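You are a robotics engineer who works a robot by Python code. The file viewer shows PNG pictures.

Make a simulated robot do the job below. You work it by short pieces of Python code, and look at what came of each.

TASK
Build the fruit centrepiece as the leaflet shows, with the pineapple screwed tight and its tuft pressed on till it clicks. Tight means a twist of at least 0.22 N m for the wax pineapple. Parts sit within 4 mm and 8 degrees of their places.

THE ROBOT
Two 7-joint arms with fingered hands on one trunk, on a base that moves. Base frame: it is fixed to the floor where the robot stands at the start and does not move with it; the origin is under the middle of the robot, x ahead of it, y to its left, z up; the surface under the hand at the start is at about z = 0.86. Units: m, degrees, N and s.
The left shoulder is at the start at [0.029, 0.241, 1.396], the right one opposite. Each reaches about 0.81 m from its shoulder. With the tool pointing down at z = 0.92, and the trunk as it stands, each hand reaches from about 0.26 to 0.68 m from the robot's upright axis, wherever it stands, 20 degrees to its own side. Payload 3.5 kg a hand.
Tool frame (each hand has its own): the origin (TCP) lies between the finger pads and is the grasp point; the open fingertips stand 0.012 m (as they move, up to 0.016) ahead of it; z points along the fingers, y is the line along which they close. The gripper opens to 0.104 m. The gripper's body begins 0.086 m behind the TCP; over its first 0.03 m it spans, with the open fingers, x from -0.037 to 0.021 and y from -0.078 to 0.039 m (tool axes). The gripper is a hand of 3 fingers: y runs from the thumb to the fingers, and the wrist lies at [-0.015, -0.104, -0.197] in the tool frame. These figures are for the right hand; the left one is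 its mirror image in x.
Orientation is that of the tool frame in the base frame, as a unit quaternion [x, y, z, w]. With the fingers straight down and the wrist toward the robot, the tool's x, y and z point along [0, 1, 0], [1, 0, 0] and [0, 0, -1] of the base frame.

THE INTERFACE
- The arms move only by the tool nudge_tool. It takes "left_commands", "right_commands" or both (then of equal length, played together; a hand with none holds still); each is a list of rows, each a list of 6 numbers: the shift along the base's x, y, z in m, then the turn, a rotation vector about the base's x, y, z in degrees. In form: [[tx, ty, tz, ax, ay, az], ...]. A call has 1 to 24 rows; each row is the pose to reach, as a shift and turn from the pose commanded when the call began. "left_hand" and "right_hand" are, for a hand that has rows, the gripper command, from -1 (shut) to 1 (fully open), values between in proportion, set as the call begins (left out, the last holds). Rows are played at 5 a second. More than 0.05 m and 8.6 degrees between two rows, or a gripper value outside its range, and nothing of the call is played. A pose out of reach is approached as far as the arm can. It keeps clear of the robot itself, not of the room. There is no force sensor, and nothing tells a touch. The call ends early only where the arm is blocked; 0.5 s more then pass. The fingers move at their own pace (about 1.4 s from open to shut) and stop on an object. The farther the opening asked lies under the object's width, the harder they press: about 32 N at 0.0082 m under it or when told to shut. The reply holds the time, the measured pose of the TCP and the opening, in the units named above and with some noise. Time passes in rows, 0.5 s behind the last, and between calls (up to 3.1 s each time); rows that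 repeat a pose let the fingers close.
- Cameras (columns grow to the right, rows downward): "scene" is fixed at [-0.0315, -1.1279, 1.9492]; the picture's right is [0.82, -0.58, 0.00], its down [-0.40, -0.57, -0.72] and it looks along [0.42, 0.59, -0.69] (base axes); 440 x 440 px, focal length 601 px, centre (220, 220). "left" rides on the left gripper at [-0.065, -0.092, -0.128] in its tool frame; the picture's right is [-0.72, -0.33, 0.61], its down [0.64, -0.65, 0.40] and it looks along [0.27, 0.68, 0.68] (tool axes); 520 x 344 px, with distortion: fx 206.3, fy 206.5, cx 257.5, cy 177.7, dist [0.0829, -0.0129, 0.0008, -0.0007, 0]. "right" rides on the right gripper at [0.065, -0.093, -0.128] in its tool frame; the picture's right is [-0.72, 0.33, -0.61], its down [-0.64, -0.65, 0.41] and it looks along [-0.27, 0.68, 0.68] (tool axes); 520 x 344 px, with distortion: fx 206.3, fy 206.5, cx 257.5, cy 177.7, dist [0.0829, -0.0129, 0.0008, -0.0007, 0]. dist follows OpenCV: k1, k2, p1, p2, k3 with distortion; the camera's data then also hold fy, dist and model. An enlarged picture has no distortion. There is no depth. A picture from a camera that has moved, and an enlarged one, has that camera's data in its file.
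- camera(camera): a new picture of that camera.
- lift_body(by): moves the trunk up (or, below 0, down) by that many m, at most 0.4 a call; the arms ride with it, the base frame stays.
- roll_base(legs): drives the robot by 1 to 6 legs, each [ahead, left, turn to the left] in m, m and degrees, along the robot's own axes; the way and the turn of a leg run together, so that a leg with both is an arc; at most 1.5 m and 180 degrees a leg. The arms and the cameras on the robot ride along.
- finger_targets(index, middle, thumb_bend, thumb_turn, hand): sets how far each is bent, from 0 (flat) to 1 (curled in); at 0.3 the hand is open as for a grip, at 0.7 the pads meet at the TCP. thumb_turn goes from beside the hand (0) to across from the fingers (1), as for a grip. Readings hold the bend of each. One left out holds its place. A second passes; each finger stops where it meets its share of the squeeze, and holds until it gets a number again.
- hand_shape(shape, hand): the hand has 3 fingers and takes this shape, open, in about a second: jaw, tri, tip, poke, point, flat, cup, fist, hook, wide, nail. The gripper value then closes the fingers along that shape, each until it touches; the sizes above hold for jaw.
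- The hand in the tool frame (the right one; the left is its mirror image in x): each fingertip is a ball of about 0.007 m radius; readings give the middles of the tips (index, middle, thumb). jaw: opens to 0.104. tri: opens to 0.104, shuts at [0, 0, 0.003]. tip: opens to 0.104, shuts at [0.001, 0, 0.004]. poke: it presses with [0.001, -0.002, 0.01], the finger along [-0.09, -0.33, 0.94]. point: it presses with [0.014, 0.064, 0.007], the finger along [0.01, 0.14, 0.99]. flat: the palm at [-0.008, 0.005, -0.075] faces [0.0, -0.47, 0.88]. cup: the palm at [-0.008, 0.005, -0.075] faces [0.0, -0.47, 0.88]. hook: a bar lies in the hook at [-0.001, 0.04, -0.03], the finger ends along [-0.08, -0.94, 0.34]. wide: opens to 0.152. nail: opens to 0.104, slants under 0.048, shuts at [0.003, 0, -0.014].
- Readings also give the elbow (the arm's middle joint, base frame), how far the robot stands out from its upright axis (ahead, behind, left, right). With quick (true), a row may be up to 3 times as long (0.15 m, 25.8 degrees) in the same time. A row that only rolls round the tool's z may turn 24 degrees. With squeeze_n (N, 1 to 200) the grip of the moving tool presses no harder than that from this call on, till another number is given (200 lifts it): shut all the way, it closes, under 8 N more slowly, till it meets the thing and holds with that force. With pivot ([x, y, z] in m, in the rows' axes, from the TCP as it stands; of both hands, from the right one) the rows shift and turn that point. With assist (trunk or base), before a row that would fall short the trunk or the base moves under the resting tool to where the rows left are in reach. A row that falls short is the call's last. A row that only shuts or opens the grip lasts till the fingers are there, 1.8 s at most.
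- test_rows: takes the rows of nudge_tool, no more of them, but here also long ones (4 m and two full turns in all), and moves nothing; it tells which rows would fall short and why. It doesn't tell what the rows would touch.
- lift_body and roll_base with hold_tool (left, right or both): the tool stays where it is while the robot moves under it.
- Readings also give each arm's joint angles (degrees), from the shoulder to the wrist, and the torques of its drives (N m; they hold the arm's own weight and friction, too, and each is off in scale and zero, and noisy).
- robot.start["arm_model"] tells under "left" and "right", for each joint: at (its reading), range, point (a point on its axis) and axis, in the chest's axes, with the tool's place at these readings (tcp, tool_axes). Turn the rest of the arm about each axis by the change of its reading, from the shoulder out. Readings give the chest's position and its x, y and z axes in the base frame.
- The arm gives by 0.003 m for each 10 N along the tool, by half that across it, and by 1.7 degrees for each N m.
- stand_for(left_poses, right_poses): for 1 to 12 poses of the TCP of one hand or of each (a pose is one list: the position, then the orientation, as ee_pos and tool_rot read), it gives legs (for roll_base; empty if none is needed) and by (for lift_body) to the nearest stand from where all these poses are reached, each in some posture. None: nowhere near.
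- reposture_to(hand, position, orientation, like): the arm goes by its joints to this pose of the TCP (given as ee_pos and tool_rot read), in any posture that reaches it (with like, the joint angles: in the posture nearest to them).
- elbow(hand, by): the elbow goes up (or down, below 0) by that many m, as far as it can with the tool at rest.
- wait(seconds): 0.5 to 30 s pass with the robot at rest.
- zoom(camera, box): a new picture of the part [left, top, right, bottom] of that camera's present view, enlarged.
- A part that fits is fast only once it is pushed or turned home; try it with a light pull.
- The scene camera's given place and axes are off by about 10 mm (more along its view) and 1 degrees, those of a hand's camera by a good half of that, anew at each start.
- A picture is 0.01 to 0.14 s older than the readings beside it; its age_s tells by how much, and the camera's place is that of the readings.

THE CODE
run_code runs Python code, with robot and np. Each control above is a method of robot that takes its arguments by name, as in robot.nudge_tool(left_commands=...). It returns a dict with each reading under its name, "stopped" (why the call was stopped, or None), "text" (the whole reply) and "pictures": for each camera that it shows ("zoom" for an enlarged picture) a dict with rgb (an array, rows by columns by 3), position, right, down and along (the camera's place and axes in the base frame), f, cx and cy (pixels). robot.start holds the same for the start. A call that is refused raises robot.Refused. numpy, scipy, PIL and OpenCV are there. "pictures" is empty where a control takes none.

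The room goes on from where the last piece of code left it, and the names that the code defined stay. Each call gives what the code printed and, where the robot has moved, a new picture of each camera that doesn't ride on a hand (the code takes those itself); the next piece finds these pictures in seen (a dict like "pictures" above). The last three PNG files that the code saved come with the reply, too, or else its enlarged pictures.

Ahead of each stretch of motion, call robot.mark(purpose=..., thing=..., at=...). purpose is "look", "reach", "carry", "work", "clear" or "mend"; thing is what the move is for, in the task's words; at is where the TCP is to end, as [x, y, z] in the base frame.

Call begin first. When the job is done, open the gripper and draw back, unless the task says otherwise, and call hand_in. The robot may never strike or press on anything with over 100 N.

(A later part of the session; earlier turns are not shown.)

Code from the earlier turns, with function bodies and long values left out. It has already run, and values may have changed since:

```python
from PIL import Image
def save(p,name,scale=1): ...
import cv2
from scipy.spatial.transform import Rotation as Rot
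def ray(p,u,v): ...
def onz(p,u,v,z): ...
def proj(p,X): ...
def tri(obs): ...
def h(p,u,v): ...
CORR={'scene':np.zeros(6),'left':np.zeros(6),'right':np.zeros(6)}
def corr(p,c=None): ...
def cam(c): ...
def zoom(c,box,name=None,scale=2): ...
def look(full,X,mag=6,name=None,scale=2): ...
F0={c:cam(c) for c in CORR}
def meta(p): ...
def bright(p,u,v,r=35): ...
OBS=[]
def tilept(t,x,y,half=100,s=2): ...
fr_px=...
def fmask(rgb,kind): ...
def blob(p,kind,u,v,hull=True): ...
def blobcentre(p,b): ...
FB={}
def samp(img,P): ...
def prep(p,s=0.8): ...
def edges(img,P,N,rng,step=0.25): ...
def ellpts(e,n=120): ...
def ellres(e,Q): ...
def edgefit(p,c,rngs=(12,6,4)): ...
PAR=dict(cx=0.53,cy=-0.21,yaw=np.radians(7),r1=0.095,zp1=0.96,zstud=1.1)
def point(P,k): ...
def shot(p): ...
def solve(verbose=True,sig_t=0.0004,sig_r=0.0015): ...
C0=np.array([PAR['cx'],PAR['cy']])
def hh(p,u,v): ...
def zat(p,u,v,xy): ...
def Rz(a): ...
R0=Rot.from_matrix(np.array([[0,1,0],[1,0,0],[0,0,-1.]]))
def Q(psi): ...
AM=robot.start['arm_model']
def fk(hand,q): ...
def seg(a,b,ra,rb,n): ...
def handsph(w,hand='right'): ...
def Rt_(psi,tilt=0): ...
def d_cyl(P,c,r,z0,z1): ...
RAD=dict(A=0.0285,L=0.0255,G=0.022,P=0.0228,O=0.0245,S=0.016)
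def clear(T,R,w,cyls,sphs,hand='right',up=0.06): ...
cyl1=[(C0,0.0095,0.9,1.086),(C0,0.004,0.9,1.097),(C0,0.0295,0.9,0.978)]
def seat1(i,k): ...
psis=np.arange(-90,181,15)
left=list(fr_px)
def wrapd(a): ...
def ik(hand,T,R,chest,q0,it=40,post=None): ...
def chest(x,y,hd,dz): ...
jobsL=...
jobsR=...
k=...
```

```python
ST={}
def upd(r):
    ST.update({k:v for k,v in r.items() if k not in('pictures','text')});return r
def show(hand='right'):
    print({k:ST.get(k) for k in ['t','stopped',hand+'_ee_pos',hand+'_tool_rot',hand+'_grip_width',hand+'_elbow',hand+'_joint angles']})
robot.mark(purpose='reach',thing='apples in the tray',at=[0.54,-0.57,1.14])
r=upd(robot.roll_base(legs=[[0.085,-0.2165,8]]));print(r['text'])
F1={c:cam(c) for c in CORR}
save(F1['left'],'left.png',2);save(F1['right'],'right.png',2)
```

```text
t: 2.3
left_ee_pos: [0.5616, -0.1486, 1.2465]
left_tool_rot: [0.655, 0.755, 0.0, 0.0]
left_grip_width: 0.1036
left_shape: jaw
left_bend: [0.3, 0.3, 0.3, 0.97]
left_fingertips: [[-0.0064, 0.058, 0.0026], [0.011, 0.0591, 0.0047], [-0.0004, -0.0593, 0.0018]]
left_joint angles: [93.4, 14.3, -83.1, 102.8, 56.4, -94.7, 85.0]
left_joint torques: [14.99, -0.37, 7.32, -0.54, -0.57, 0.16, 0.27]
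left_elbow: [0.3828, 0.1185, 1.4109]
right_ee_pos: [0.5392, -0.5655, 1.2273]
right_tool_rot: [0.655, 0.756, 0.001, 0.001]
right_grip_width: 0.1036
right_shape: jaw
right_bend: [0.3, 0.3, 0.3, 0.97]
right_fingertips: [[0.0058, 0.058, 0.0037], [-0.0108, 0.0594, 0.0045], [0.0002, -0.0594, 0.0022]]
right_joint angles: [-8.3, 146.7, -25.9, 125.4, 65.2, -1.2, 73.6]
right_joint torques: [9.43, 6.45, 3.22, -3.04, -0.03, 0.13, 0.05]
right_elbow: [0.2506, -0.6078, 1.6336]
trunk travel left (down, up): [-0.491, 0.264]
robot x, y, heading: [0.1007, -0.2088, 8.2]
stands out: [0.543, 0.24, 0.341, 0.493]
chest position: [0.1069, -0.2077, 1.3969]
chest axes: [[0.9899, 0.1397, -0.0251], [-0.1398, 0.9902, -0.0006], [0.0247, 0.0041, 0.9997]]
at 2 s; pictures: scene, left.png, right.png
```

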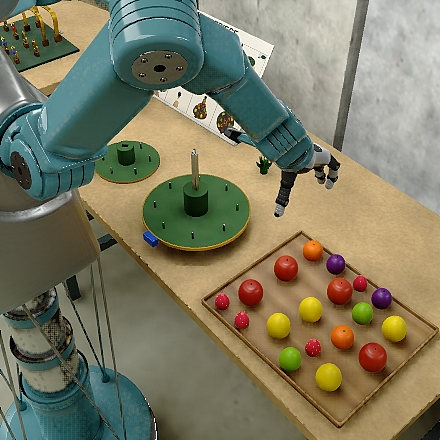

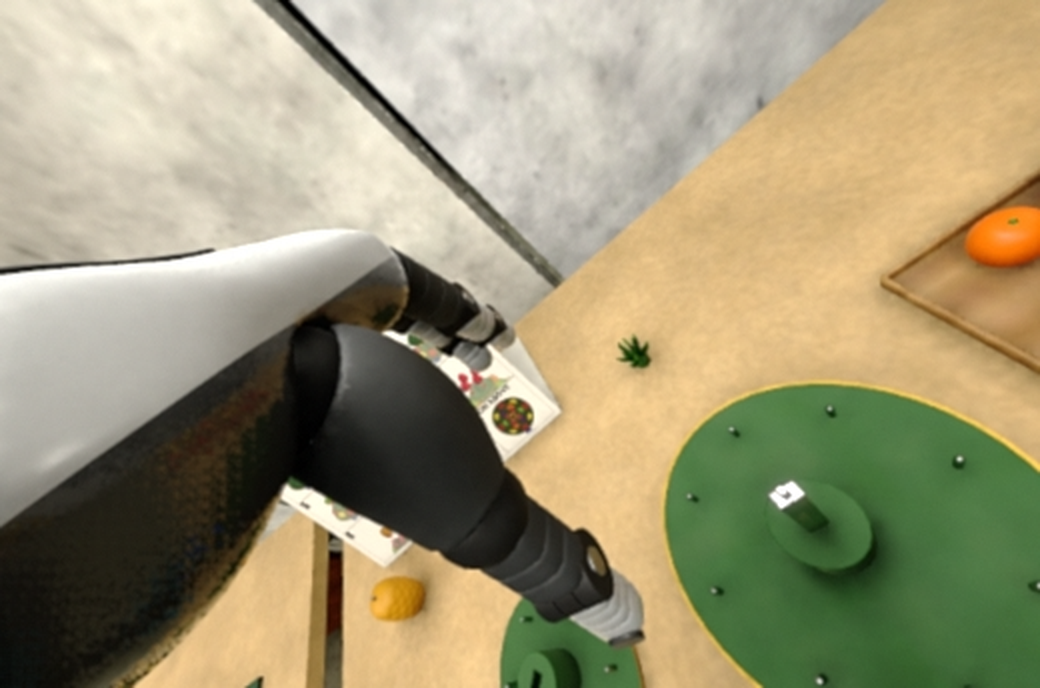

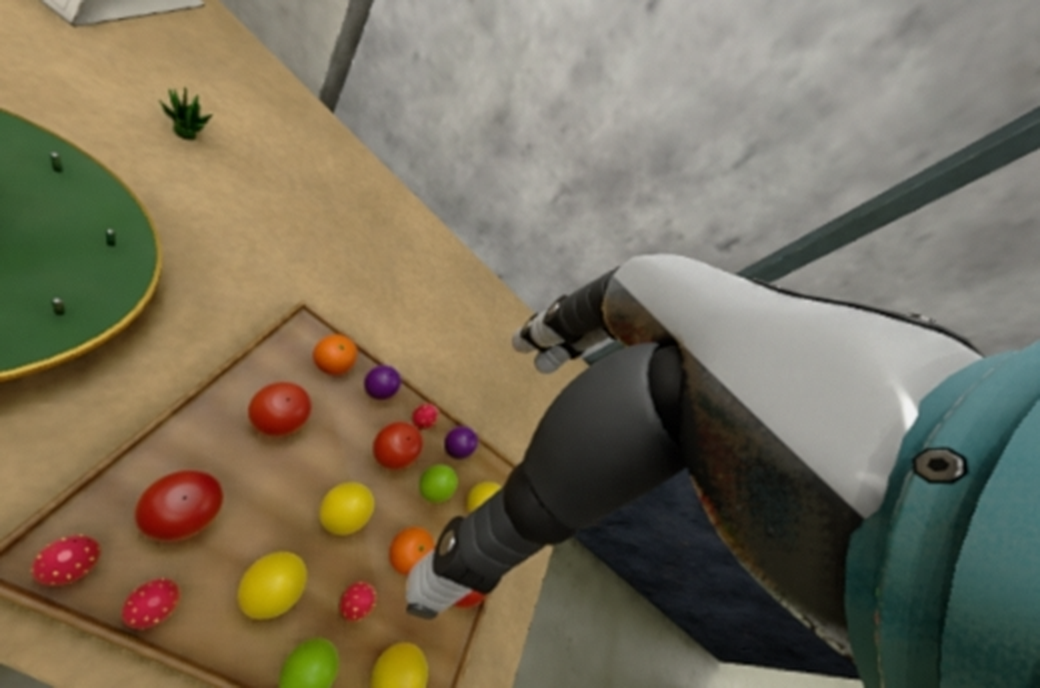

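```python
HH=dict(A=0.0305,L=0.029,G=0.0255,P=0.025,O=0.0255,S=0.019)
def sil(p,X,a,b,n=120):
    # outline of an upright spheroid (radius a, half height b) in picture p (corrected)
    s=np.array([a,a,b]);o=(np.array(p['position'])-X)/s;d=np.linalg.norm(o);w=o/d
    u=np.cross(w,[0.3,0.2,1]);u/=np.linalg.norm(u);v=np.cross(w,u);th=np.linspace(0,2*np.pi,n,endpoint=False)
    P=w/d+np.sqrt(1-1/d**2)*(np.outer(np.cos(th),u)+np.outer(np.sin(th),v))
    return proj(p,X+P*s)
def inview(F,X,m=6):
    q=corr(F)
    if (X-q['position'])@q['along']<0.03: return False
    Y=X-q['position']
    if np.linalg.norm(np.cross(Y,q['along']))/(Y@q['along'])>1.45: return False
    u,v=proj(q,X)[0];Hh,W=F['rgb'].shape[:2];return m<u<W-m and m<v<Hh-m
def tile(p,u,v,r,P=None,size=160):
    t=cv2.resize(cv2.getRectSubPix(p['rgb'],(2*r,2*r),(float(u),float(v))),(size,size),interpolation=cv2.INTER_AREA if 2*r>size else cv2.INTER_CUBIC)
    if P is not None:
        for x,y in (np.atleast_2d(P)-[u,v])*size/(2*r)+size/2-.5:
            if 0<=x<size-1 and 0<=y<size-1: t[int(round(y)),int(round(x))]=[0,255,255]
    return t
def sheet(tiles,name,n=7):
    if not tiles: return
    tiles=tiles+[tiles[0]*0]*(-len(tiles)%n if len(tiles)>n else 0)
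    Image.fromarray(np.vstack([np.hstack(tiles[i:i+n]) for i in range(0,len(tiles),n)])).save(name)
def seepin(F,X,tol=0.008):
    if not inview(F,X): return None
    p=look(F,X);q=corr(p);u,v=proj(q,X)[0];sc=p['f']/((X-q['position'])@q['along'])
    Hh,W=p['rgb'].shape[:2]
    if not(10<u<W-10 and 10<v<Hh-10): return None
    b=bright(p,u,v,tol*sc);d=2*np.sqrt(b[3]/np.pi)/sc
    ring=samp(p['rgb'].astype(float),np.array([[b[0]+0.009*sc*np.cos(a),b[1]+0.009*sc*np.sin(a)] for a in np.linspace(0,6.28,16)]))
    green=np.mean(ring[:,1]>1.15*ring[:,0])
    if b[2]<120 or not 0.001<d<0.0055 or green<0.45: return None
    return p,b[0],b[1]
def seefruit(F,k,X=None,rngs=None):
    X=point(PAR,k) if X is None else X
    if not inview(F,X,12): return None
    q=corr(F);P=sil(q,X,RAD[k[0]],HH[k[0]]);ext=P.max(0)-P.min(0);Hh,W=F['rgb'].shape[:2]
    if P.min()<2 or P[:,0].max()>W-2 or P[:,1].max()>Hh-2: return None
    p=look(F,X,min(6,W/ext[0]/1.5,Hh/ext[1]/1.5));q=corr(p);u,v=proj(q,X)[0];sc=p['f']/((X-q['position'])@q['along'])
    P=sil(q,X,RAD[k[0]],HH[k[0]]);m=np.zeros(p['rgb'].shape[:2],np.uint8);cv2.fillConvexPoly(m,P.astype(np.int32),1)
    if fmask(p['rgb'],k[0])[m>0].mean()<0.6: return None
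    b=blob(p,k[0],u,v)
    if b is None or len(b[1])<20: return None
    e,bb,Qe=edgefit(p,b[1],(max(6,0.004*sc),6,4));inl=np.mean(np.abs(ellres(e,Qe))<max(1.2,0.0004*sc));uc,vc,a=blobcentre(p,bb)
    size=a*np.linalg.norm(X-q['position'])/np.sqrt(RAD[k[0]]*(RAD[k[0]]+HH[k[0]])/2)
    if inl<(0.85 if k[0]!='S' else 0.6) or abs(size-1)>0.07: return None
    return p,uc,vc,e
INTRAY=list(fr_px);FREEPIN=['p%d'%i for i in range(8)]
def survey(F,name=None,tol=0.008,fruits=True):
    tiles=[];got=[]
    for k in FREEPIN:
        r=seepin(F,point(PAR,k),tol)
        if r: OBS.append((meta(r[0]),r[1],r[2],k));tiles.append(tile(r[0],r[1],r[2],40,[r[1:3]]));got.append(k)
    if fruits:
      for k in INTRAY:
        r=seefruit(F,k)
        if r: OBS.append((meta(r[0]),r[1],r[2],k));tiles.append(tile(r[0],r[1],r[2],int(max(r[3][2:4])*1.2),ellpts(r[3],200)[0]));got.append(k)
    if name: sheet(tiles,name)
    print(F['cam'],got);return tiles
t=survey(F1['left'])+survey(F1['right']);sheet(t,'a.png')
ims=[];stud={}
for c in ['scene','left']:
    X=point(PAR,'stud');p=look(F1[c],X);u,v=proj(corr(p),X)[0];stud[c]=(p,u,v)
    ims.append(cv2.resize(cv2.getRectSubPix(p['rgb'],(200,200),(float(u),float(v))),(400,400),interpolation=cv2.INTER_CUBIC))
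Image.fromarray(np.hstack(ims)).save('b.png')
sh=solve();print({k:(v[:3]*1000).round(1).tolist()+np.degrees(v[3:]).round(2).tolist() for k,v in sh.items()})
```

```text
left ['p2', 'p3', 'p4', 'p5', 'p6']
right ['p2', 'p3', 'p4', 'A1', 'L1', 'L2', 'P2', 'O1', 'S1', 'S2', 'S3', 'S4']
cost 15.586840615709438 n 66
scene [ 4.3  7.7 18.1] [-0.59 -0.4  -0.86] sd [5.  4.7 7.5]
left [-1.7  4.4  6.7] [-0.32  0.16  0.22] sd [2.9 3.3 4.3]
right [ 7.6  0.  -8.4] [-0.51 -0.18  0.78] sd [3.8 3.  4.1]
{'cx': (0.5405, 0.0033), 'cy': (-0.2045, 0.003), 'yaw': (0.1379, 0.0033), 'r1': (0.1015, 0.0004), 'zp1': (0.9297, 0.0042), 'zstud': (1.0942, 0.004), 'zA': (0.8905, 0.0044), 'zL': (0.8903, 0.0044), 'zG': (0.8875, 0.6956), 'zP': (0.8847, 0.0046), 'zO': (0.8836, 0.0046), 'zS': (0.8786, 0.0046)}
worst mm [('right', 'O1', 1.0), ('right', 'S2', 0.9), ('right', 'S1', 0.8), ('right', 'S2', 0.7), ('scene', 'S1', 0.6), ('right', 'S1', 0.5)] median 0.12
{('left', np.float64(0.3742), np.float64(-0.0708), np.float64(1.3747)): [-0.1, 0.1, 0.1, -0.04, -0.04, 0.02], ('left', np.float64(0.4782), np.float64(-0.2246), np.float64(1.3748)): [0.1, -0.1, -0.1, 0.02, 0.05, -0.01], ('right', np.float64(0.293), np.float64(-0.35), np.float64(1.3539)): [0.3, 0.1, -0.1, -0.01, 0.03, 0.01], ('right', np.float64(0.437), np.float64(-0.5149), np.float64(1.3554)): [-0.2, -0.1, 0.1, -0.01, -0.04, 0.02]}
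at 2 s; pictures: a.png, b.png
```

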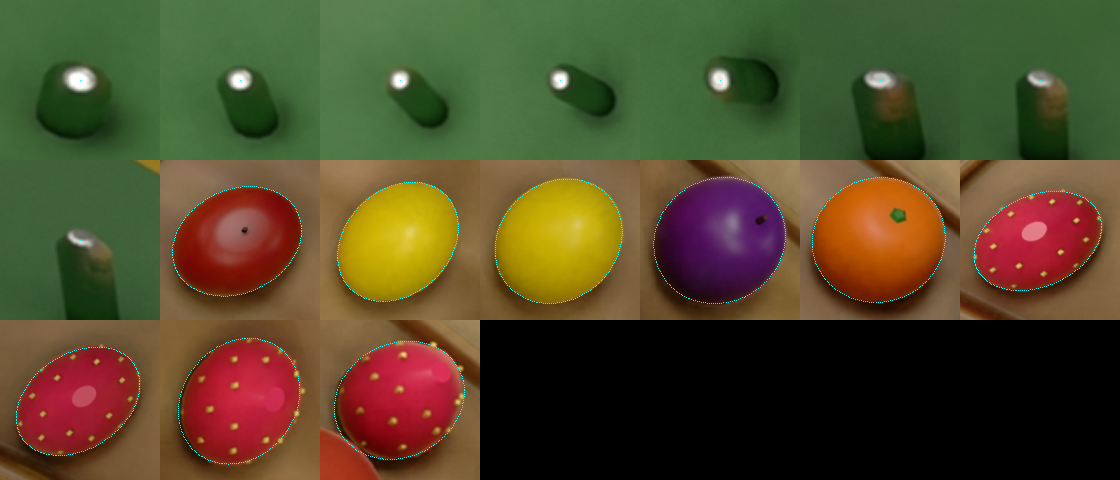

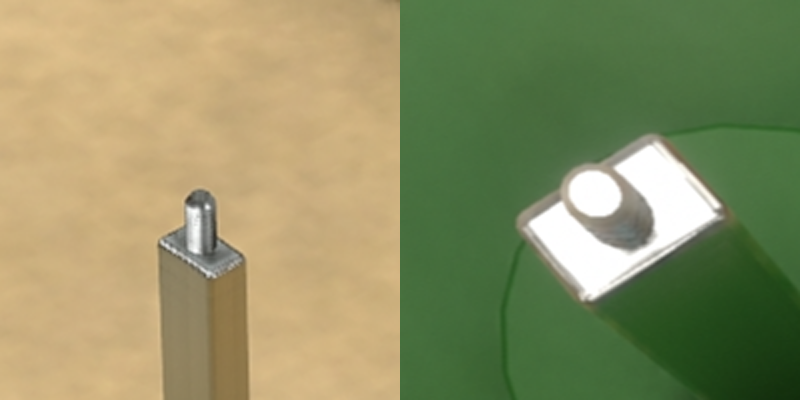

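```python
OBS.append(tilept(stud['scene'],200,195)+('stud',));OBS.append(tilept(stud['left'],195,193)+('stud',))
def pose(hand): return np.array(ST[hand+'_ee_pos']),Rot.from_quat(ST[hand+'_tool_rot'])
TIP={};tiles=[]
for c,hd in [('right','right'),('scene','right'),('left','left')]:
    T,R=pose(hd)
    for i,q in enumerate(ST[hd+'_fingertips']):
        X=T+R.apply(q);p=look(F1[c],X);qq=corr(p);u,v=proj(qq,X)[0];rr=80 if c!='scene' else 50
        TIP[c,i]=(p,u,v,X,rr);tiles.append(tile(p,u,v,rr,sil(qq,X,0.007,0.007,200),320))
sheet(tiles,'a.png',3)
```

```text
at 2 s; pictures: a.png
```

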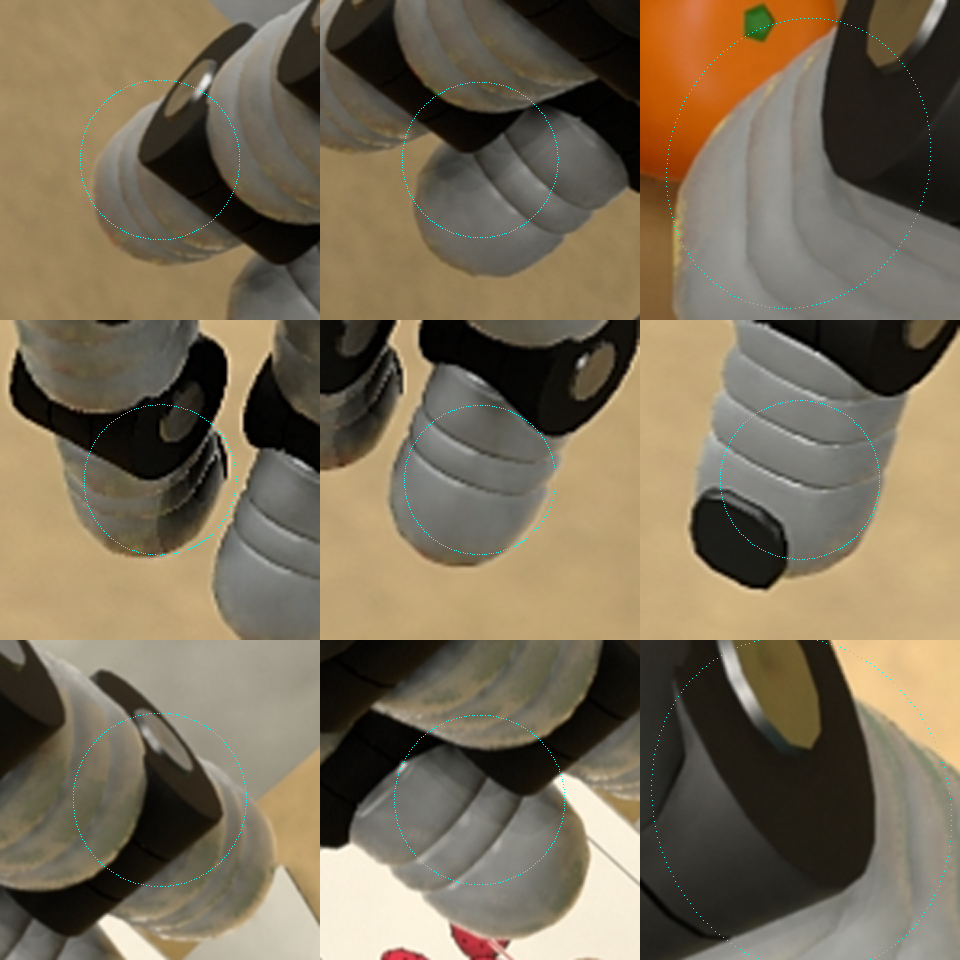

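```python
FIX={}
_point=point
def point(P,k): return FIX[k] if k in FIX else _point(P,k)
for (c,i),(x,y) in {('right',0):(171,188),('right',1):(171,199),('scene',0):(146,161),('scene',1):(146,172),('scene',2):(155,177),('left',0):(191,216),('left',1):(186,213)}.items():
    p,u,v,X,rr=TIP[c,i];k='f%s%d'%(c,i);FIX[k]=X;s=2*rr/320
    OBS.append((meta(p),u+(x-159.5)*s,v+(y-159.5)*s,k,2.5 if c=='scene' else 5))
solve()
def psi_of(R): y=R.apply([0,1,0]);return np.degrees(np.arctan2(y[1],y[0]))
from scipy.spatial.transform import Slerp
def smooth(pts,rad):
    # polyline with rounded corners
    pts=[np.array(p,float) for p in pts];out=[pts[0]]
    for i in range(1,len(pts)-1):
        a,b,c=pts[i-1],pts[i],pts[i+1];la,lc=np.linalg.norm(b-a),np.linalg.norm(c-b)
        if la<1e-6 or lc<1e-6: continue
        r1=min(rad,la*(0.5 if i>1 else 0.7));r2=min(rad,lc*(0.5 if i<len(pts)-2 else 0.7));p0=b+(a-b)/la*r1;p2=b+(c-b)/lc*r2
        for t in np.linspace(0,1,9): out.append((1-t)**2*p0+2*t*(1-t)*b+t*t*p2)
    out.append(pts[-1]);return np.array(out)
def path(T0,R0_,pts,R1,rad=0.05,turn=(0,0),step=0.042,astep=7.8,n=None,first=0.018,last=0.015):
    P=smooth([T0]+list(pts),rad);s=np.r_[0,np.cumsum(np.linalg.norm(np.diff(P,axis=0),axis=1))];L=max(s[-1],1e-6)
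    rv=(R1*R0_.inv()).as_rotvec();A=np.degrees(np.linalg.norm(rv));ss=np.linspace(0,L,400)
    s0,s1=turn[0],L-turn[1]
    if s1-s0<0.2*L: s0,s1=0.3*L,0.7*L
    fr=np.clip((ss-s0)/(s1-s0),0,1);ds=ss[1]-ss[0];sm=(ss[1:]+ss[:-1])/2
    v=np.minimum(step,np.minimum(np.sqrt((0.6*first)**2+2*0.012*sm),np.sqrt((0.6*last)**2+2*0.012*(L-sm))))
    tt=np.r_[0,np.cumsum(np.maximum(ds/v,np.diff(fr)*A/astep))]
    N=n or max(1,int(np.ceil(tt[-1])));ti=np.linspace(0,tt[-1],N+1)[1:];si=np.interp(ti,tt,ss);fi=np.interp(ti,tt,fr)
    return [(np.array([np.interp(a,s,P[:,j]) for j in range(3)]),Rot.from_rotvec(rv*f)*R0_) for a,f in zip(si,fi)]
def rows_of(ps_,T0,R0_): return [[float(x) for x in np.r_[T-T0,np.degrees((R*R0_.inv()).as_rotvec())]] for T,R in ps_]
def grip(w): return float(np.clip(w/0.104*2-1,-1,1))
robot.mark(purpose='reach',thing='apple',at=[float(x) for x in point(PAR,'A1')])
r=upd(robot.lift_body(by=-0.09));print(r['text'])
F={c:cam(c) for c in ['left','right']}
t=survey(F['left'])+survey(F['right']);sheet(t,'a.png')
T,R=pose('right');A=point(PAR,'A1');pR=path(T,R,[A+[0,0,0.10]],Rt_(15))
print(robot.test_rows(right_commands=rows_of(pR,T,R))['text'])
T,R=pose('left');pL=path(T,R,[[0.52,0.09,1.15]],Rt_(-35))
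print(robot.test_rows(left_commands=rows_of(pL,T,R))['text'],len(pR),len(pL))
```

```text
cost 22.408604764990493 n 75
scene [ 2.4  9.5 23.8] [-0.39 -0.21 -0.69] sd [2.6 2.5 3.5]
left [-4.7  1.2 10.2] [-0.22  0.23  0.41] sd [0.8 0.7 1.6]
right [ 7.1 -3.8 -6.1] [-0.64 -0.06  1.  ] sd [0.9 1.  1.5]
{'cx': (0.5454, 0.0012), 'cy': (-0.2031, 0.0008), 'yaw': (0.1335, 0.0024), 'r1': (0.1014, 0.0002), 'zp1': (0.9306, 0.0016), 'zstud': (1.0949, 0.0012), 'zA': (0.8912, 0.0018), 'zL': (0.8908, 0.0017), 'zG': (0.8901, 0.6931), 'zP': (0.8857, 0.0021), 'zO': (0.8845, 0.0021), 'zS': (0.8791, 0.0021)}
worst mm [('scene', 'fscene0', 1.0), ('right', 'O1', 1.0), ('left', 'fleft0', 1.0), ('right', 'fright0', 0.8), ('right', 'S2', 0.7), ('right', 'S1', 0.6)] median 0.13
t: 4.0
left_ee_pos: [0.5606, -0.1489, 1.1583]
left_tool_rot: [0.656, 0.755, -0.001, 0.001]
left_grip_width: 0.1036
left_shape: jaw
left_bend: [0.3, 0.3, 0.3, 0.97]
left_fingertips: [[-0.0064, 0.058, 0.0026], [0.011, 0.0591, 0.0047], [-0.0004, -0.0593, 0.0018]]
left_joint angles: [75.0, 7.7, -60.7, 105.6, 36.6, -113.1, 70.9]
left_joint torques: [14.27, -1.16, 5.99, 0.7, -0.58, 0.35, 0.3]
left_elbow: [0.3936, 0.092, 1.2229]
right_ee_pos: [0.5394, -0.5664, 1.1376]
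right_tool_rot: [0.656, 0.755, 0.001, 0.001]
right_grip_width: 0.1036
right_shape: jaw
right_bend: [0.3, 0.3, 0.3, 0.97]
right_fingertips: [[0.0058, 0.058, 0.0037], [-0.0108, 0.0594, 0.0045], [0.0002, -0.0594, 0.0022]]
right_joint angles: [-2.4, 144.8, -27.6, 127.9, 71.7, -3.5, 64.9]
right_joint torques: [8.79, 6.34, 4.07, -3.15, -0.07, 0.31, 0.04]
right_elbow: [0.2489, -0.6199, 1.5392]
trunk travel left (down, up): [-0.401, 0.354]
robot x, y, heading: [0.1008, -0.2089, 8.2]
stands out: [0.543, 0.24, 0.322, 0.499]
chest position: [0.1203, -0.2069, 1.3061]
chest axes: [[0.9883, 0.1395, -0.0608], [-0.1398, 0.9902, 0.0], [0.0602, 0.0085, 0.9981]]
left ['p2', 'p3', 'p4', 'p5', 'p6']
right ['p2', 'p3', 'p4', 'A1', 'A2', 'L1', 'L2', 'P1', 'S1', 'S2']
every row is in reach
right fingertips at the last pose, as now bent (base frame): [[0.564, -0.457, 0.988], [0.569, -0.473, 0.987], [0.453, -0.493, 0.989]]
every row is in reach
left fingertips at the last pose, as now bent (base frame): [[0.565, 0.053, 1.146], [0.575, 0.066, 1.145], [0.472, 0.125, 1.147]] 7 8
at 4 s; pictures: scene, a.png
```

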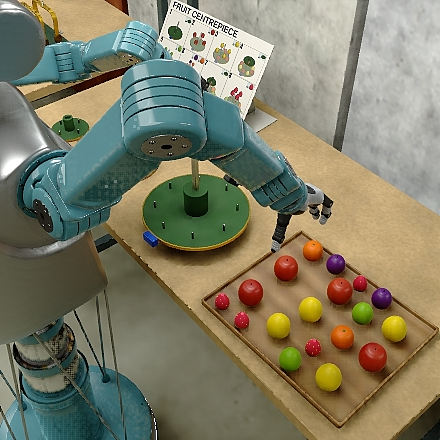

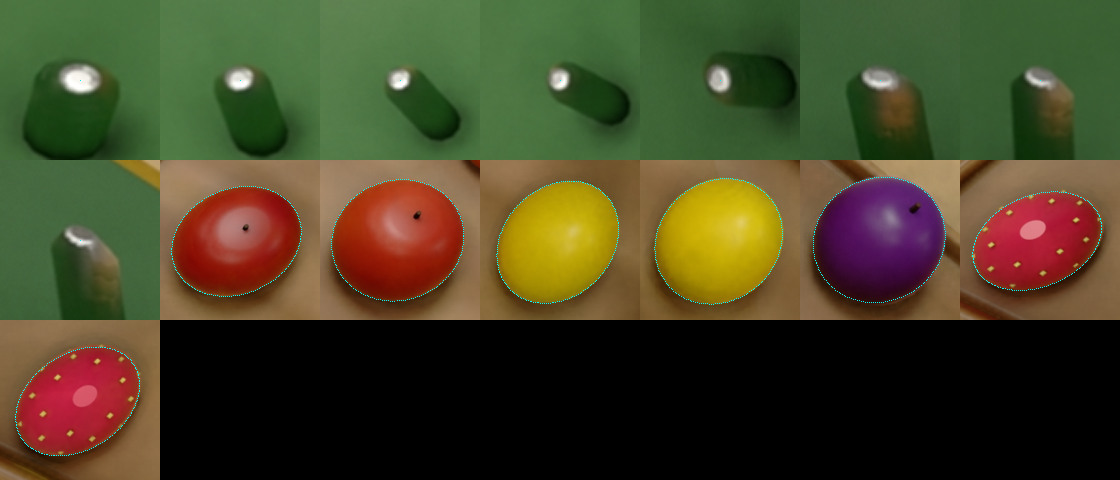

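```python
solve()
def vcam(hand,T,R):
    s=1 if hand=='right' else -1
    p={k:v for k,v in meta(F0[hand]).items()};p['position']=T+R.apply([0.065*s,-0.0925,-0.128]);p['right']=R.apply([-0.72,0.33*s,-0.61*s]);p['down']=R.apply([-0.64*s,-0.65,0.405]);p['along']=R.apply([-0.27*s,0.68,0.68]);return p
for T,a in [([0.52,0.11,1.06],-35),([0.52,0.11,1.06],-50),([0.52,0.11,1.12],-45),([0.53,0.08,1.08],-55)]:
    p=vcam('left',np.array(T),Rt_(a));print(T,a,p['position'].round(2),proj(p,[point(PAR,'p%d'%i) for i in range(8)]+[point(PAR,'stud')]).round().tolist())
```

```text
cost 23.672550097371868 n 90
scene [ 2.   9.4 23.3] [-0.4  -0.19 -0.66] sd [2.4 2.4 3.3]
left [-4.9  1.2 10.4] [-0.19  0.23  0.43] sd [0.8 0.7 1.6]
right [ 6.7 -4.1 -6.5] [-0.68 -0.04  1.02] sd [0.8 0.9 1.5]
{'cx': (0.5454, 0.0011), 'cy': (-0.2031, 0.0007), 'yaw': (0.1328, 0.0022), 'r1': (0.1014, 0.0002), 'zp1': (0.9306, 0.0014), 'zstud': (1.095, 0.0012), 'zA': (0.8913, 0.0017), 'zL': (0.8909, 0.0016), 'zG': (0.8899, 0.6932), 'zP': (0.8857, 0.002), 'zO': (0.8845, 0.002), 'zS': (0.8792, 0.002)}
worst mm [('right', 'O1', 1.0), ('scene', 'fscene0', 0.9), ('right', 'S2', 0.9), ('left', 'fleft0', 0.9), ('right', 'fright0', 0.8), ('scene', 'S1', 0.7)] median 0.13
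[0.52, 0.11, 1.06] -35 [0.41 0.11 1.19] [[488.0, 6.0], [457.0, -22.0], [394.0, -5.0], [343.0, 31.0], [318.0, 69.0], [324.0, 97.0], [368.0, 102.0], [443.0, 67.0], [350.0, -104.0]]
[0.52, 0.11, 1.06] -50 [0.41 0.14 1.19] [[398.0, 30.0], [370.0, 15.0], [327.0, 32.0], [294.0, 63.0], [280.0, 93.0], [290.0, 114.0], [329.0, 111.0], [379.0, 75.0], [278.0, -38.0]]
[0.52, 0.11, 1.12] -45 [0.41 0.13 1.25] [[426.0, 57.0], [400.0, 37.0], [355.0, 48.0], [320.0, 74.0], [305.0, 104.0], [315.0, 127.0], [353.0, 129.0], [404.0, 101.0], [319.0, -3.0]]
[0.53, 0.08, 1.08] -55 [0.42 0.12 1.21] [[386.0, 58.0], [357.0, 44.0], [317.0, 59.0], [287.0, 87.0], [276.0, 117.0], [289.0, 138.0], [328.0, 135.0], [374.0, 101.0], [273.0, 4.0]]
at 4 s; pictures: none, as the robot has not moved
```

```python
LOG=[]
def play(hand,ps_,w=None,ref=None,**kw):
    T,R=ref or pose(hand);a={hand+'_commands':rows_of(ps_,T,R)}
    if w is not None: a[hand+'_hand']=grip(w)
    r=upd(robot.nudge_tool(**a,**kw));T2,R2=pose(hand);Tg,Rg=ps_[-1];LOG.append(dict(ST))
    print('%s n=%d t=%.1f err mm'%(hand,len(ps_),ST['t']),((T2-Tg)*1000).round(1),'deg',np.degrees((R2*Rg.inv()).as_rotvec()).round(2),'w',ST[hand+'_grip_width'],'elb',np.round(ST[hand+'_elbow'],2),'q',np.round(ST[hand+'_joint angles']).astype(int),r['stopped'] or '')
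    return r
def L3(X): return [float(x) for x in X]
A=point(PAR,'A1')
TR,RR=pose('right');TL,RL=pose('left')
pL=path(TL,RL,[[0.52,0.09,1.14]],Rt_(-50));pR=path(TR,RR,[A+[0,0,0.075]],Rt_(15),n=len(pL))
r=upd(robot.nudge_tool(right_commands=rows_of(pR,TR,RR),left_commands=rows_of(pL,TL,RL),right_hand=grip(0.076)));print(r['text']);print(r['pictures'].keys(),pR[-1][0],pL[-1][0])
F={c:cam(c) for c in ['left','right']}
t=survey(F['left'])+survey(F['right']);sheet(t,'a.png');solve()
save(F['left'],'left.png',2);save(F['right'],'right.png',2)
```

```text
t: 6.2
left_ee_pos: [0.5188, 0.0924, 1.1383]
left_tool_rot: [0.939, 0.343, 0.001, 0.004]
left_grip_width: 0.1036
left_shape: jaw
left_bend: [0.3, 0.3, 0.3, 0.97]
left_fingertips: [[-0.0064, 0.058, 0.0026], [0.011, 0.0591, 0.0047], [-0.0004, -0.0593, 0.0018]]
left_joint angles: [63.1, 58.8, -44.4, 108.3, 90.7, -76.3, -15.6]
left_joint torques: [12.61, 2.82, 6.88, 0.27, 0.13, 0.48, 0.31]
left_elbow: [0.2324, 0.3009, 1.2359]
right_ee_pos: [0.5089, -0.4784, 0.9659]
right_tool_rot: [0.611, 0.792, -0.002, 0.0]
right_grip_width: 0.0769
right_shape: jaw
right_bend: [0.41, 0.41, 0.41, 0.99]
right_fingertips: [[0.0064, 0.0457, 0.0038], [-0.011, 0.0451, 0.0033], [0.0003, -0.0459, 0.003]]
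right_joint angles: [-53.2, 105.8, 17.9, 132.5, 20.8, -41.5, 85.1]
right_joint torques: [8.42, 3.63, 5.37, 1.47, -0.59, 0.09, 0.13]
right_elbow: [0.3027, -0.7148, 1.3307]
left joints allow a turn about the tool's z of: [160.0, -190.0]
right joints allow a turn about the tool's z of: [90.0, -160.0]
trunk travel left (down, up): [-0.401, 0.354]
robot x, y, heading: [0.1008, -0.2089, 8.2]
stands out: [0.516, 0.24, 0.564, 0.602]
chest position: [0.1208, -0.2068, 1.3056]
chest axes: [[0.9883, 0.1395, -0.0615], [-0.1397, 0.9902, -0.0001], [0.0609, 0.0087, 0.9981]]
dict_keys([]) [ 0.50900241 -0.47818452  0.96627651] [0.52 0.09 1.14]
left ['p0', 'p1', 'p2', 'p3', 'p4', 'p5', 'p6', 'p7', 'S4']
right ['p1', 'p2', 'p3', 'A1', 'S1', 'S2']
cost 28.506024902218186 n 105
scene [ 0.8  7.9 21.2] [-0.49 -0.14 -0.66] sd [2.1 2.2 2.8]
left [-5.3  1.3 11.3] [-0.21  0.24  0.47] sd [0.7 0.7 1.1]
right [ 6.3 -4.5 -6.7] [-0.76 -0.01  0.98] sd [0.7 0.7 1.3]
{'cx': (0.5459, 0.0007), 'cy': (-0.2023, 0.0005), 'yaw': (0.1327, 0.0019), 'r1': (0.1017, 0.0002), 'zp1': (0.9288, 0.0009), 'zstud': (1.0939, 0.0009), 'zA': (0.8899, 0.0013), 'zL': (0.8898, 0.0013), 'zG': (0.8892, 0.6942), 'zP': (0.8844, 0.0017), 'zO': (0.8825, 0.0015), 'zS': (0.8787, 0.0015)}
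worst mm [('left', 'S4', 4.8), ('left', 'fleft0', 1.0), ('right', 'S2', 1.0), ('right', 'O1', 0.9), ('scene', 'fscene0', 0.9), ('right', 'fright0', 0.8)] median 0.15
at 6 s; pictures: scene, a.png, left.png, right.png
```

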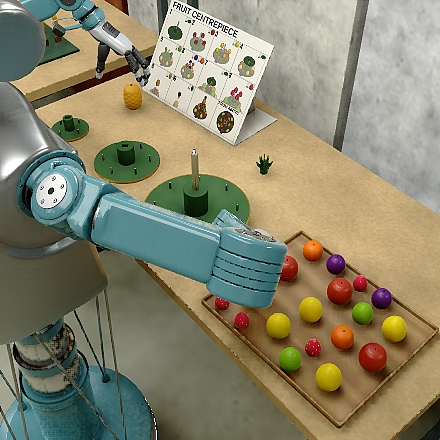

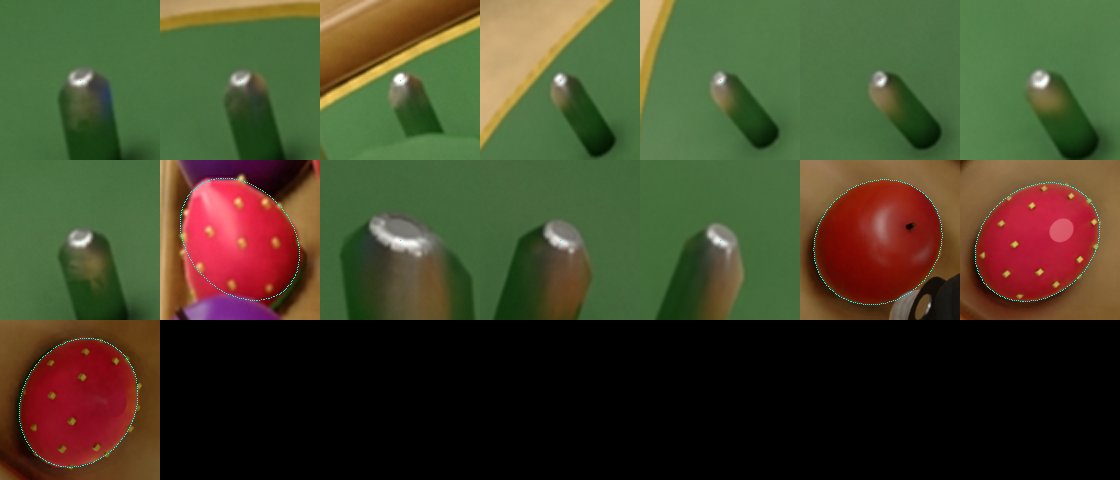

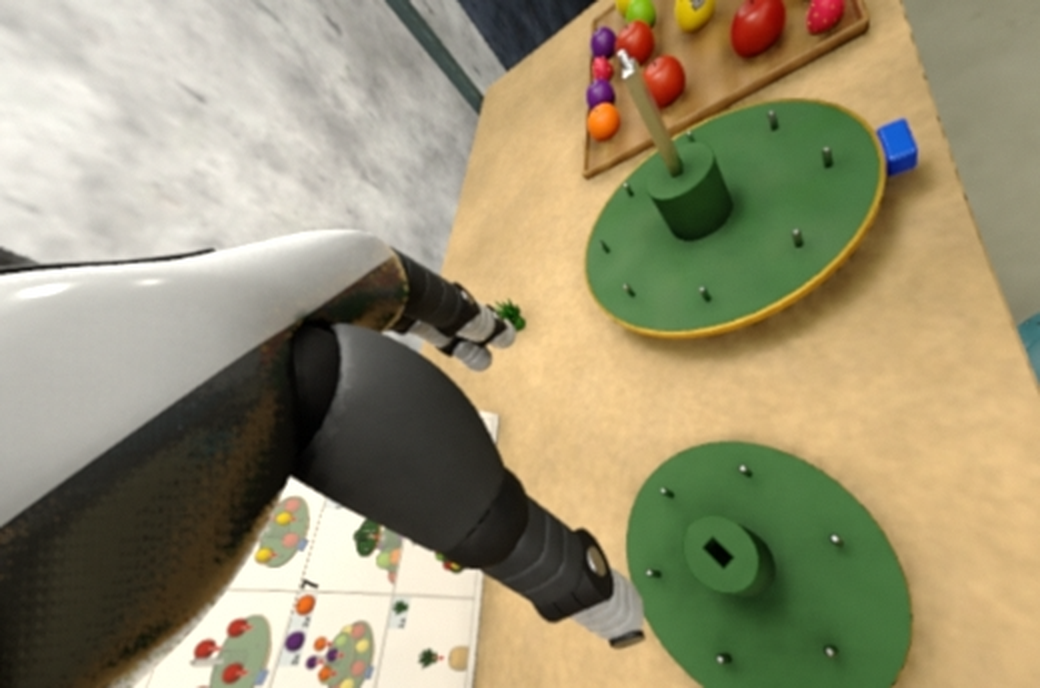

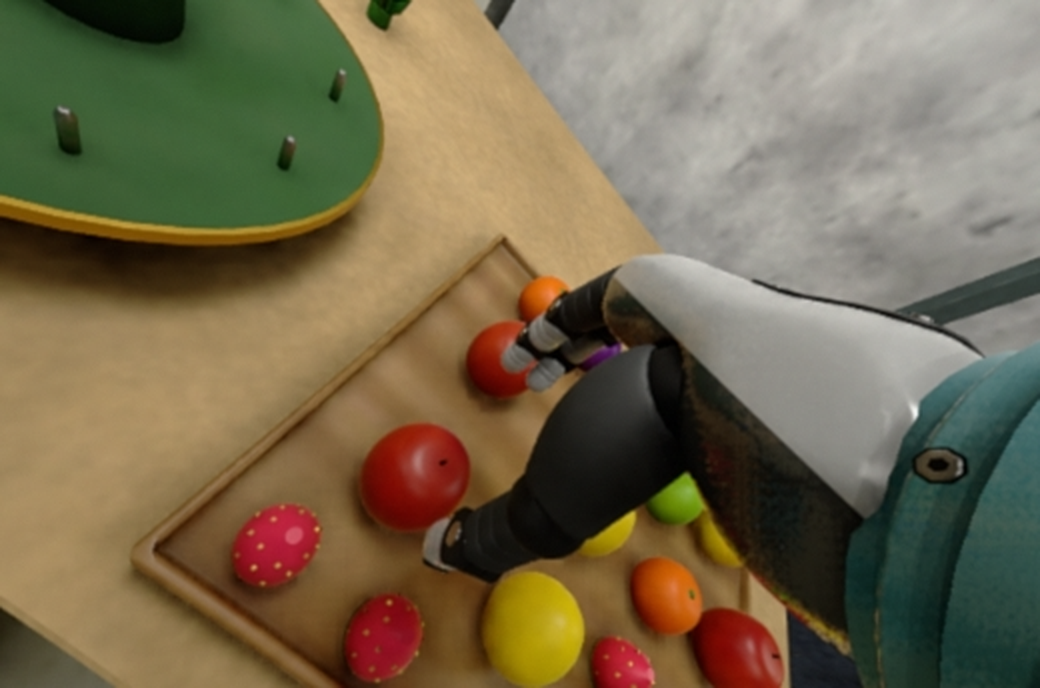

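```python
OBS=[o for o in OBS if not(o[0]['cam']=='left' and o[3]=='S4')]
def camR(p):
    R=np.c_[p['right'],p['down'],p['along']];U,_,Vt=np.linalg.svd(R);return Rot.from_matrix(U@Vt)
MOUNT={}
for hd in ['left','right']:
    L=[(F0[hd],robot.start),(F[hd],ST)]
    for p,s in L:
        T=np.array(s[hd+'_ee_pos']);R=Rot.from_quat(s[hd+'_tool_rot']);print(hd,R.inv().apply(p['position']-T).round(4),(R.inv()*camR(p)).as_matrix().T.round(4).tolist())
print(F['left']['position'],cam('left')['position'],cam('left')['position'])
solve(False)
GOFF=np.array([-0.0012,0,0.004])
A=point(PAR,'A1');Rg=Rt_(15);Tg=A-Rg.apply(GOFF)
robot.mark(purpose='reach',thing='apple',at=L3(Tg))
play('right',path(*pose('right'),[Tg],Rg,first=0.03))
Fpre=cam('right');pre=look(Fpre,A,3,'a.png')
```

```text
left [-0.0664 -0.0921 -0.1275] [[-0.7203, -0.3254, 0.6126], [0.6399, -0.6526, 0.4057], [0.2678, 0.6842, 0.6783]]
left [-0.0657 -0.0913 -0.1294] [[-0.7185, -0.3267, 0.6141], [0.6408, -0.6543, 0.4016], [0.2706, 0.682, 0.6794]]
right [ 0.0648 -0.093  -0.1265] [[-0.7183, 0.3271, -0.6141], [-0.6414, -0.6533, 0.4022], [-0.2696, 0.6828, 0.6791]]
right [ 0.0649 -0.0928 -0.1284] [[-0.7191, 0.3247, -0.6144], [-0.6401, -0.6537, 0.4038], [-0.2705, 0.6836, 0.6779]]
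[0.4091 0.1207 1.267 ] [0.4091 0.1207 1.267 ] [0.4091 0.1207 1.267 ]
right n=4 t=7.6 err mm [-0.9  1.   0.4] deg [ 0.27 -0.21  0.11] w 0.0769 elb [ 0.41 -0.63  1.35] q [-67 134   5 123 -15 -43 139]
at 8 s; pictures: scene, a.png
```

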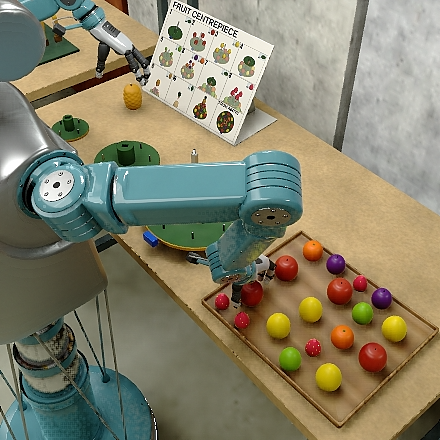

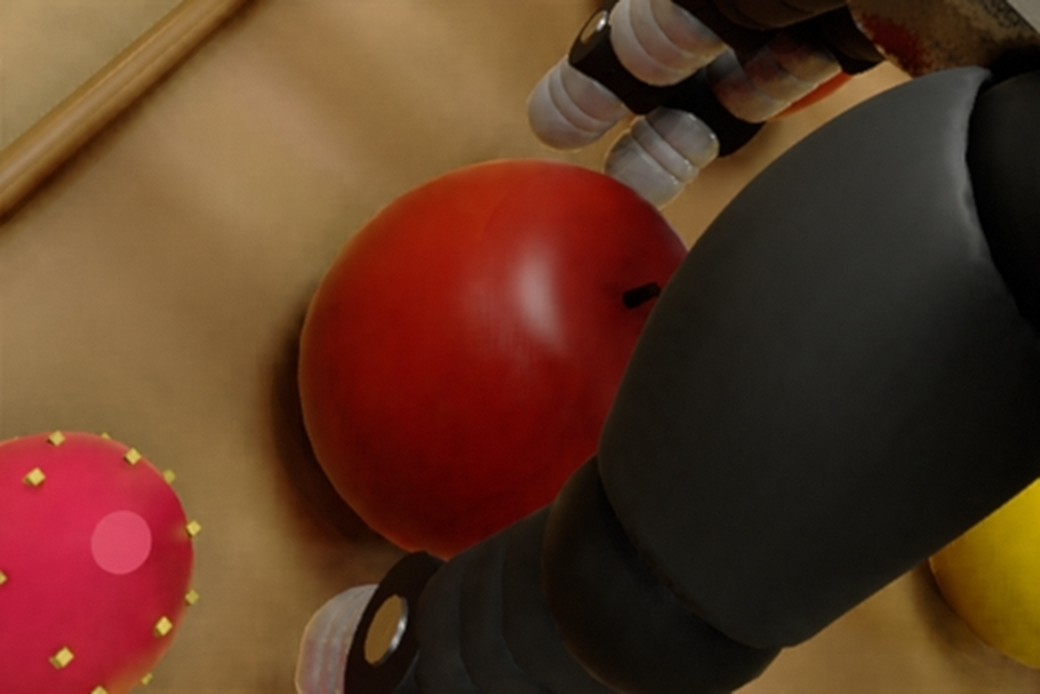

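```python
Mr=np.array([[-0.7191,0.3259,-0.6138],[-0.6405,-0.6533,0.4033],[-0.2696,0.6831,0.6787]]).T
U,_,Vt=np.linalg.svd(Mr);Mr=U@Vt;Ml=np.diag([-1,1,1])@Mr@np.diag([-1,1,1])
MOUNT={'right':(np.array([0.065,-0.0925,-0.128]),Rot.from_matrix(Mr)),'left':(np.array([-0.065,-0.0925,-0.128]),Rot.from_matrix(Ml))}
def pose_of(p):
    m,Rm=MOUNT[p['cam']];R=camR(p)*Rm.inv();return np.array(p['position'])-R.apply(m),R
def pose(hand): return pose_of(cam(hand))
print(pose('right')[0],ST['right_ee_pos'],pose('left')[0],ST['left_ee_pos'])
SH={k:np.array([RAD[k],0,(HH[k]-RAD[k]),0,0]) for k in RAD}
def silh(q,X,a,ax=np.array([0,0,1.]),n=120):
    O=np.array(q['position']);d=np.linalg.norm(X-O);w=(X-O)/d;u=np.cross(w,[0.3,0.2,1]);u/=np.linalg.norm(u);v=np.cross(w,u)
    th=np.linspace(0,2*np.pi,n,endpoint=False);e=np.outer(np.cos(th),u)+np.outer(np.sin(th),v);sa=np.full(n,a[0]/d);pl_=np.polynomial.Polynomial(a)
    for _ in range(4):
        N=e*np.sqrt(1-sa**2)[:,None]-np.outer(sa,w);nz=N@ax;hh_=pl_(nz);sa=hh_/d
    P=X+N*hh_[:,None]+pl_.deriv()(nz)[:,None]*(ax-N*nz[:,None])
    uv=proj(q,P);n2=np.c_[N@q['right'],N@q['down']];g=np.linalg.norm(n2,axis=1)
    return uv,n2/g[:,None],N,nz,g*((P-O)@q['along'])/q['f']
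def hsvof(c):
    hsv=cv2.cvtColor(np.clip(c,0,255).astype(np.uint8)[None],cv2.COLOR_RGB2HSV_FULL)[0].astype(float);return hsv[:,0]*360/256,hsv[:,1]/255,hsv[:,2]/255
def isfruit(c,kind):
    H,Sx,V=hsvof(c)
    return {'A':((H<19)|(H>345))&(Sx>0.6),'L':(H>36)&(H<68)&(Sx>0.62),'G':(H>55)&(H<112)&(Sx>0.66),'P':((H>255)|(H<5))&(Sx>0.25),'O':(H>10)&(H<38)&(Sx>0.76),'S':((H<14)|(H>325))&(Sx>0.5),'N':(H>22)&(H<55)&(Sx>0.7)}[kind]&(V>0.1)
def fedges(p,kind,X,rng_m,ax=np.array([0,0,1.]),a=None):
    q=corr(p);uv,n2,N,nz,mpp=silh(q,X,SH[kind] if a is None else a,ax)
    if '_g' not in p: p['_g']=prep(p)
    rng=max(3,rng_m/np.median(mpp));Qe,g,t=edges(p['_g'],uv,n2,rng);rgb=p['rgb'].astype(np.float32);off=max(3,0.0009/np.median(mpp))
    ci=samp(rgb,Qe-n2*off);co=samp(rgb,Qe+n2*off);H,Sx,V=hsvof(co);Hh,W=rgb.shape[:2]
    ok=isfruit(ci,kind)&~isfruit(co,kind)&(Sx>0.27)&(V>0.1)&(g>0.035)&(np.abs(t)<rng-1.3)&(Qe[:,0]>4)&(Qe[:,1]>4)&(Qe[:,0]<W-5)&(Qe[:,1]<Hh-5)
    return N[ok],nz[ok],(t*mpp)[ok],Qe[ok],np.median(mpp)
def robust(A,b,sig,Ap,bp):
    w=np.ones(len(b))
    for _ in range(8):
        AA=np.vstack([A*(w/sig)[:,None],Ap]);x=np.linalg.lstsq(AA,np.r_[b*w/sig,bp],rcond=None)[0];w=1/np.sqrt(1+((A@x-b)/sig/1.5)**2)
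    return x,A@x-b,np.linalg.inv(AA.T@AA)
PICS={k:[] for k in fr_px}
for (c,k),v in FB.items(): PICS[k].append(v[0])
PICS['A1'].append(pre);PICS['S1'].append(pre)
POS={k:point(PAR,k) for k in fr_px}
def fitshape(kind):
    ks=[k for k in fr_px if k[0]==kind and k in INTRAY and PICS[k]]
    for k in ks: POS[k][2]=PAR['z'+kind] if kind!='G' else PAR['zL']-0.0035
    for rng in (0.003,0.002,0.0012,0.001):
        A=[];b=[];sg=[]
        for i,k in enumerate(ks):
            for p in PICS[k]:
                N,nz,r,_,m=fedges(p,kind,POS[k],rng);M=np.zeros((len(r),2*len(ks)+5));M[:,2*i:2*i+2]=N[:,:2];M[:,-5:]=nz[:,None]**np.arange(5);A.append(M);b.append(r);sg.append(np.full(len(r),0.0001+0.4*m))
        A=np.vstack(A);b=np.concatenate(b);sg=np.concatenate(sg);Ap=np.eye(A.shape[1])/0.003
        x,res,_=robust(A,b,sg,Ap,np.zeros(A.shape[1]));SH[kind]=SH[kind]+x[-5:]
        for i,k in enumerate(ks): POS[k][:2]+=x[2*i:2*i+2]
    print(kind,(SH[kind]*1000).round(2),'n',len(b),'mad',(np.median(np.abs(res))*1000).round(3),{k:((POS[k]-point(PAR,k))*1000).round(1).tolist() for k in ks})
for kind in RAD: fitshape(kind)
def locate(pics,kind,X0,sig0=0.004,name=None,ax=np.array([0,0,1.]),rngs=(0.004,0.002,0.001)):
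    X=np.array(X0,float);W0=np.diag(1/np.broadcast_to(sig0,3)) if np.ndim(sig0)<2 else sig0
    for rng in rngs:
        E=[fedges(p,kind,X,rng,ax) for p in pics];A=np.vstack([e[0] for e in E]);b=np.concatenate([e[2] for e in E]);sg=np.concatenate([np.full(len(e[2]),0.0001+0.4*e[4]) for e in E])
        x,res,Cv=robust(A,b,sg*(rng/0.001),W0/(rng/0.001)*3,W0@(X0-X)/(rng/0.001)*3);X=X+x
    if name:
        tiles=[]
        for p,e in zip(pics,E):
            q=corr(p);uv=silh(q,X,SH[kind],ax,300)[0];u,v=uv.mean(0);r=int(np.abs(uv-[u,v]).max()*1.6);t=tile(p,u,v,r,uv,420)
            for x_,y_ in (e[3]-[u,v])*420/(2*r)+209.5: cv2.circle(t,(int(round(x_)),int(round(y_))),1,(0,0,255),-1)
            tiles.append(t)
        sheet(tiles,name,3)
    return X,[len(e[2]) for e in E],np.median(np.abs(res))*1000 if len(res) else None,np.sqrt(np.diag(Cv))*3000
print(locate([pre],'A',POS['A1'],name='a.png'),POS['A1'])
T,R=pose('right');print(R.inv().apply(POS['A1']-T))
```

```text
[ 0.50605877 -0.4766745   0.8939017 ] [0.5081, -0.4759, 0.8943] [0.51852323 0.0912829  1.14005428] [0.5205, 0.0902, 1.14]
A [27.5  -1.    7.74  1.82 -5.83] n 670 mad 0.222 {'A1': [-0.2, 0.2, 0.0], 'A2': [-0.0, 0.3, 0.0], 'A3': [0.3, 0.5, 0.0], 'A4': [0.2, 0.4, 0.0]}
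L [24.86 -1.65  6.75  4.66 -0.98] n 601 mad 0.163 {'L1': [0.1, 0.3, 0.0], 'L2': [0.0, 0.2, 0.0], 'L3': [-0.0, -0.1, 0.0], 'L4': [0.1, -0.0, 0.0]}
G [21.94  0.75  4.36  5.98  0.42] n 200 mad 0.095 {'G1': [0.0, 0.3, -3.0], 'G2': [0.5, 0.5, -3.0]}
P [21.87 -1.57  4.93  3.64 -2.45] n 309 mad 0.197 {'P1': [-0.0, 0.3, 0.0], 'P2': [0.1, 0.1, 0.0]}
O [23.68 -0.06  3.89  0.3  -0.74] n 264 mad 0.164 {'O1': [-0.4, -0.1, 0.0], 'O2': [-0.3, -0.1, 0.0]}
S [15.87 -3.22  6.23 14.75 -1.98] n 553 mad 0.17 {'S1': [-0.2, 0.1, 0.0], 'S2': [-0.2, 0.4, 0.0], 'S3': [0.1, 0.0, 0.0], 'S4': [-0.4, -0.1, 0.0]}
(array([ 0.50685873, -0.47748607,  0.88987524]), [49], np.float64(0.15503789370128385), array([0.64794939, 0.15209216, 0.79952507])) [ 0.50914525 -0.47791203  0.88986167]
[-0.00202241  0.00264058  0.00403941]
at 8 s; pictures: a.png
```

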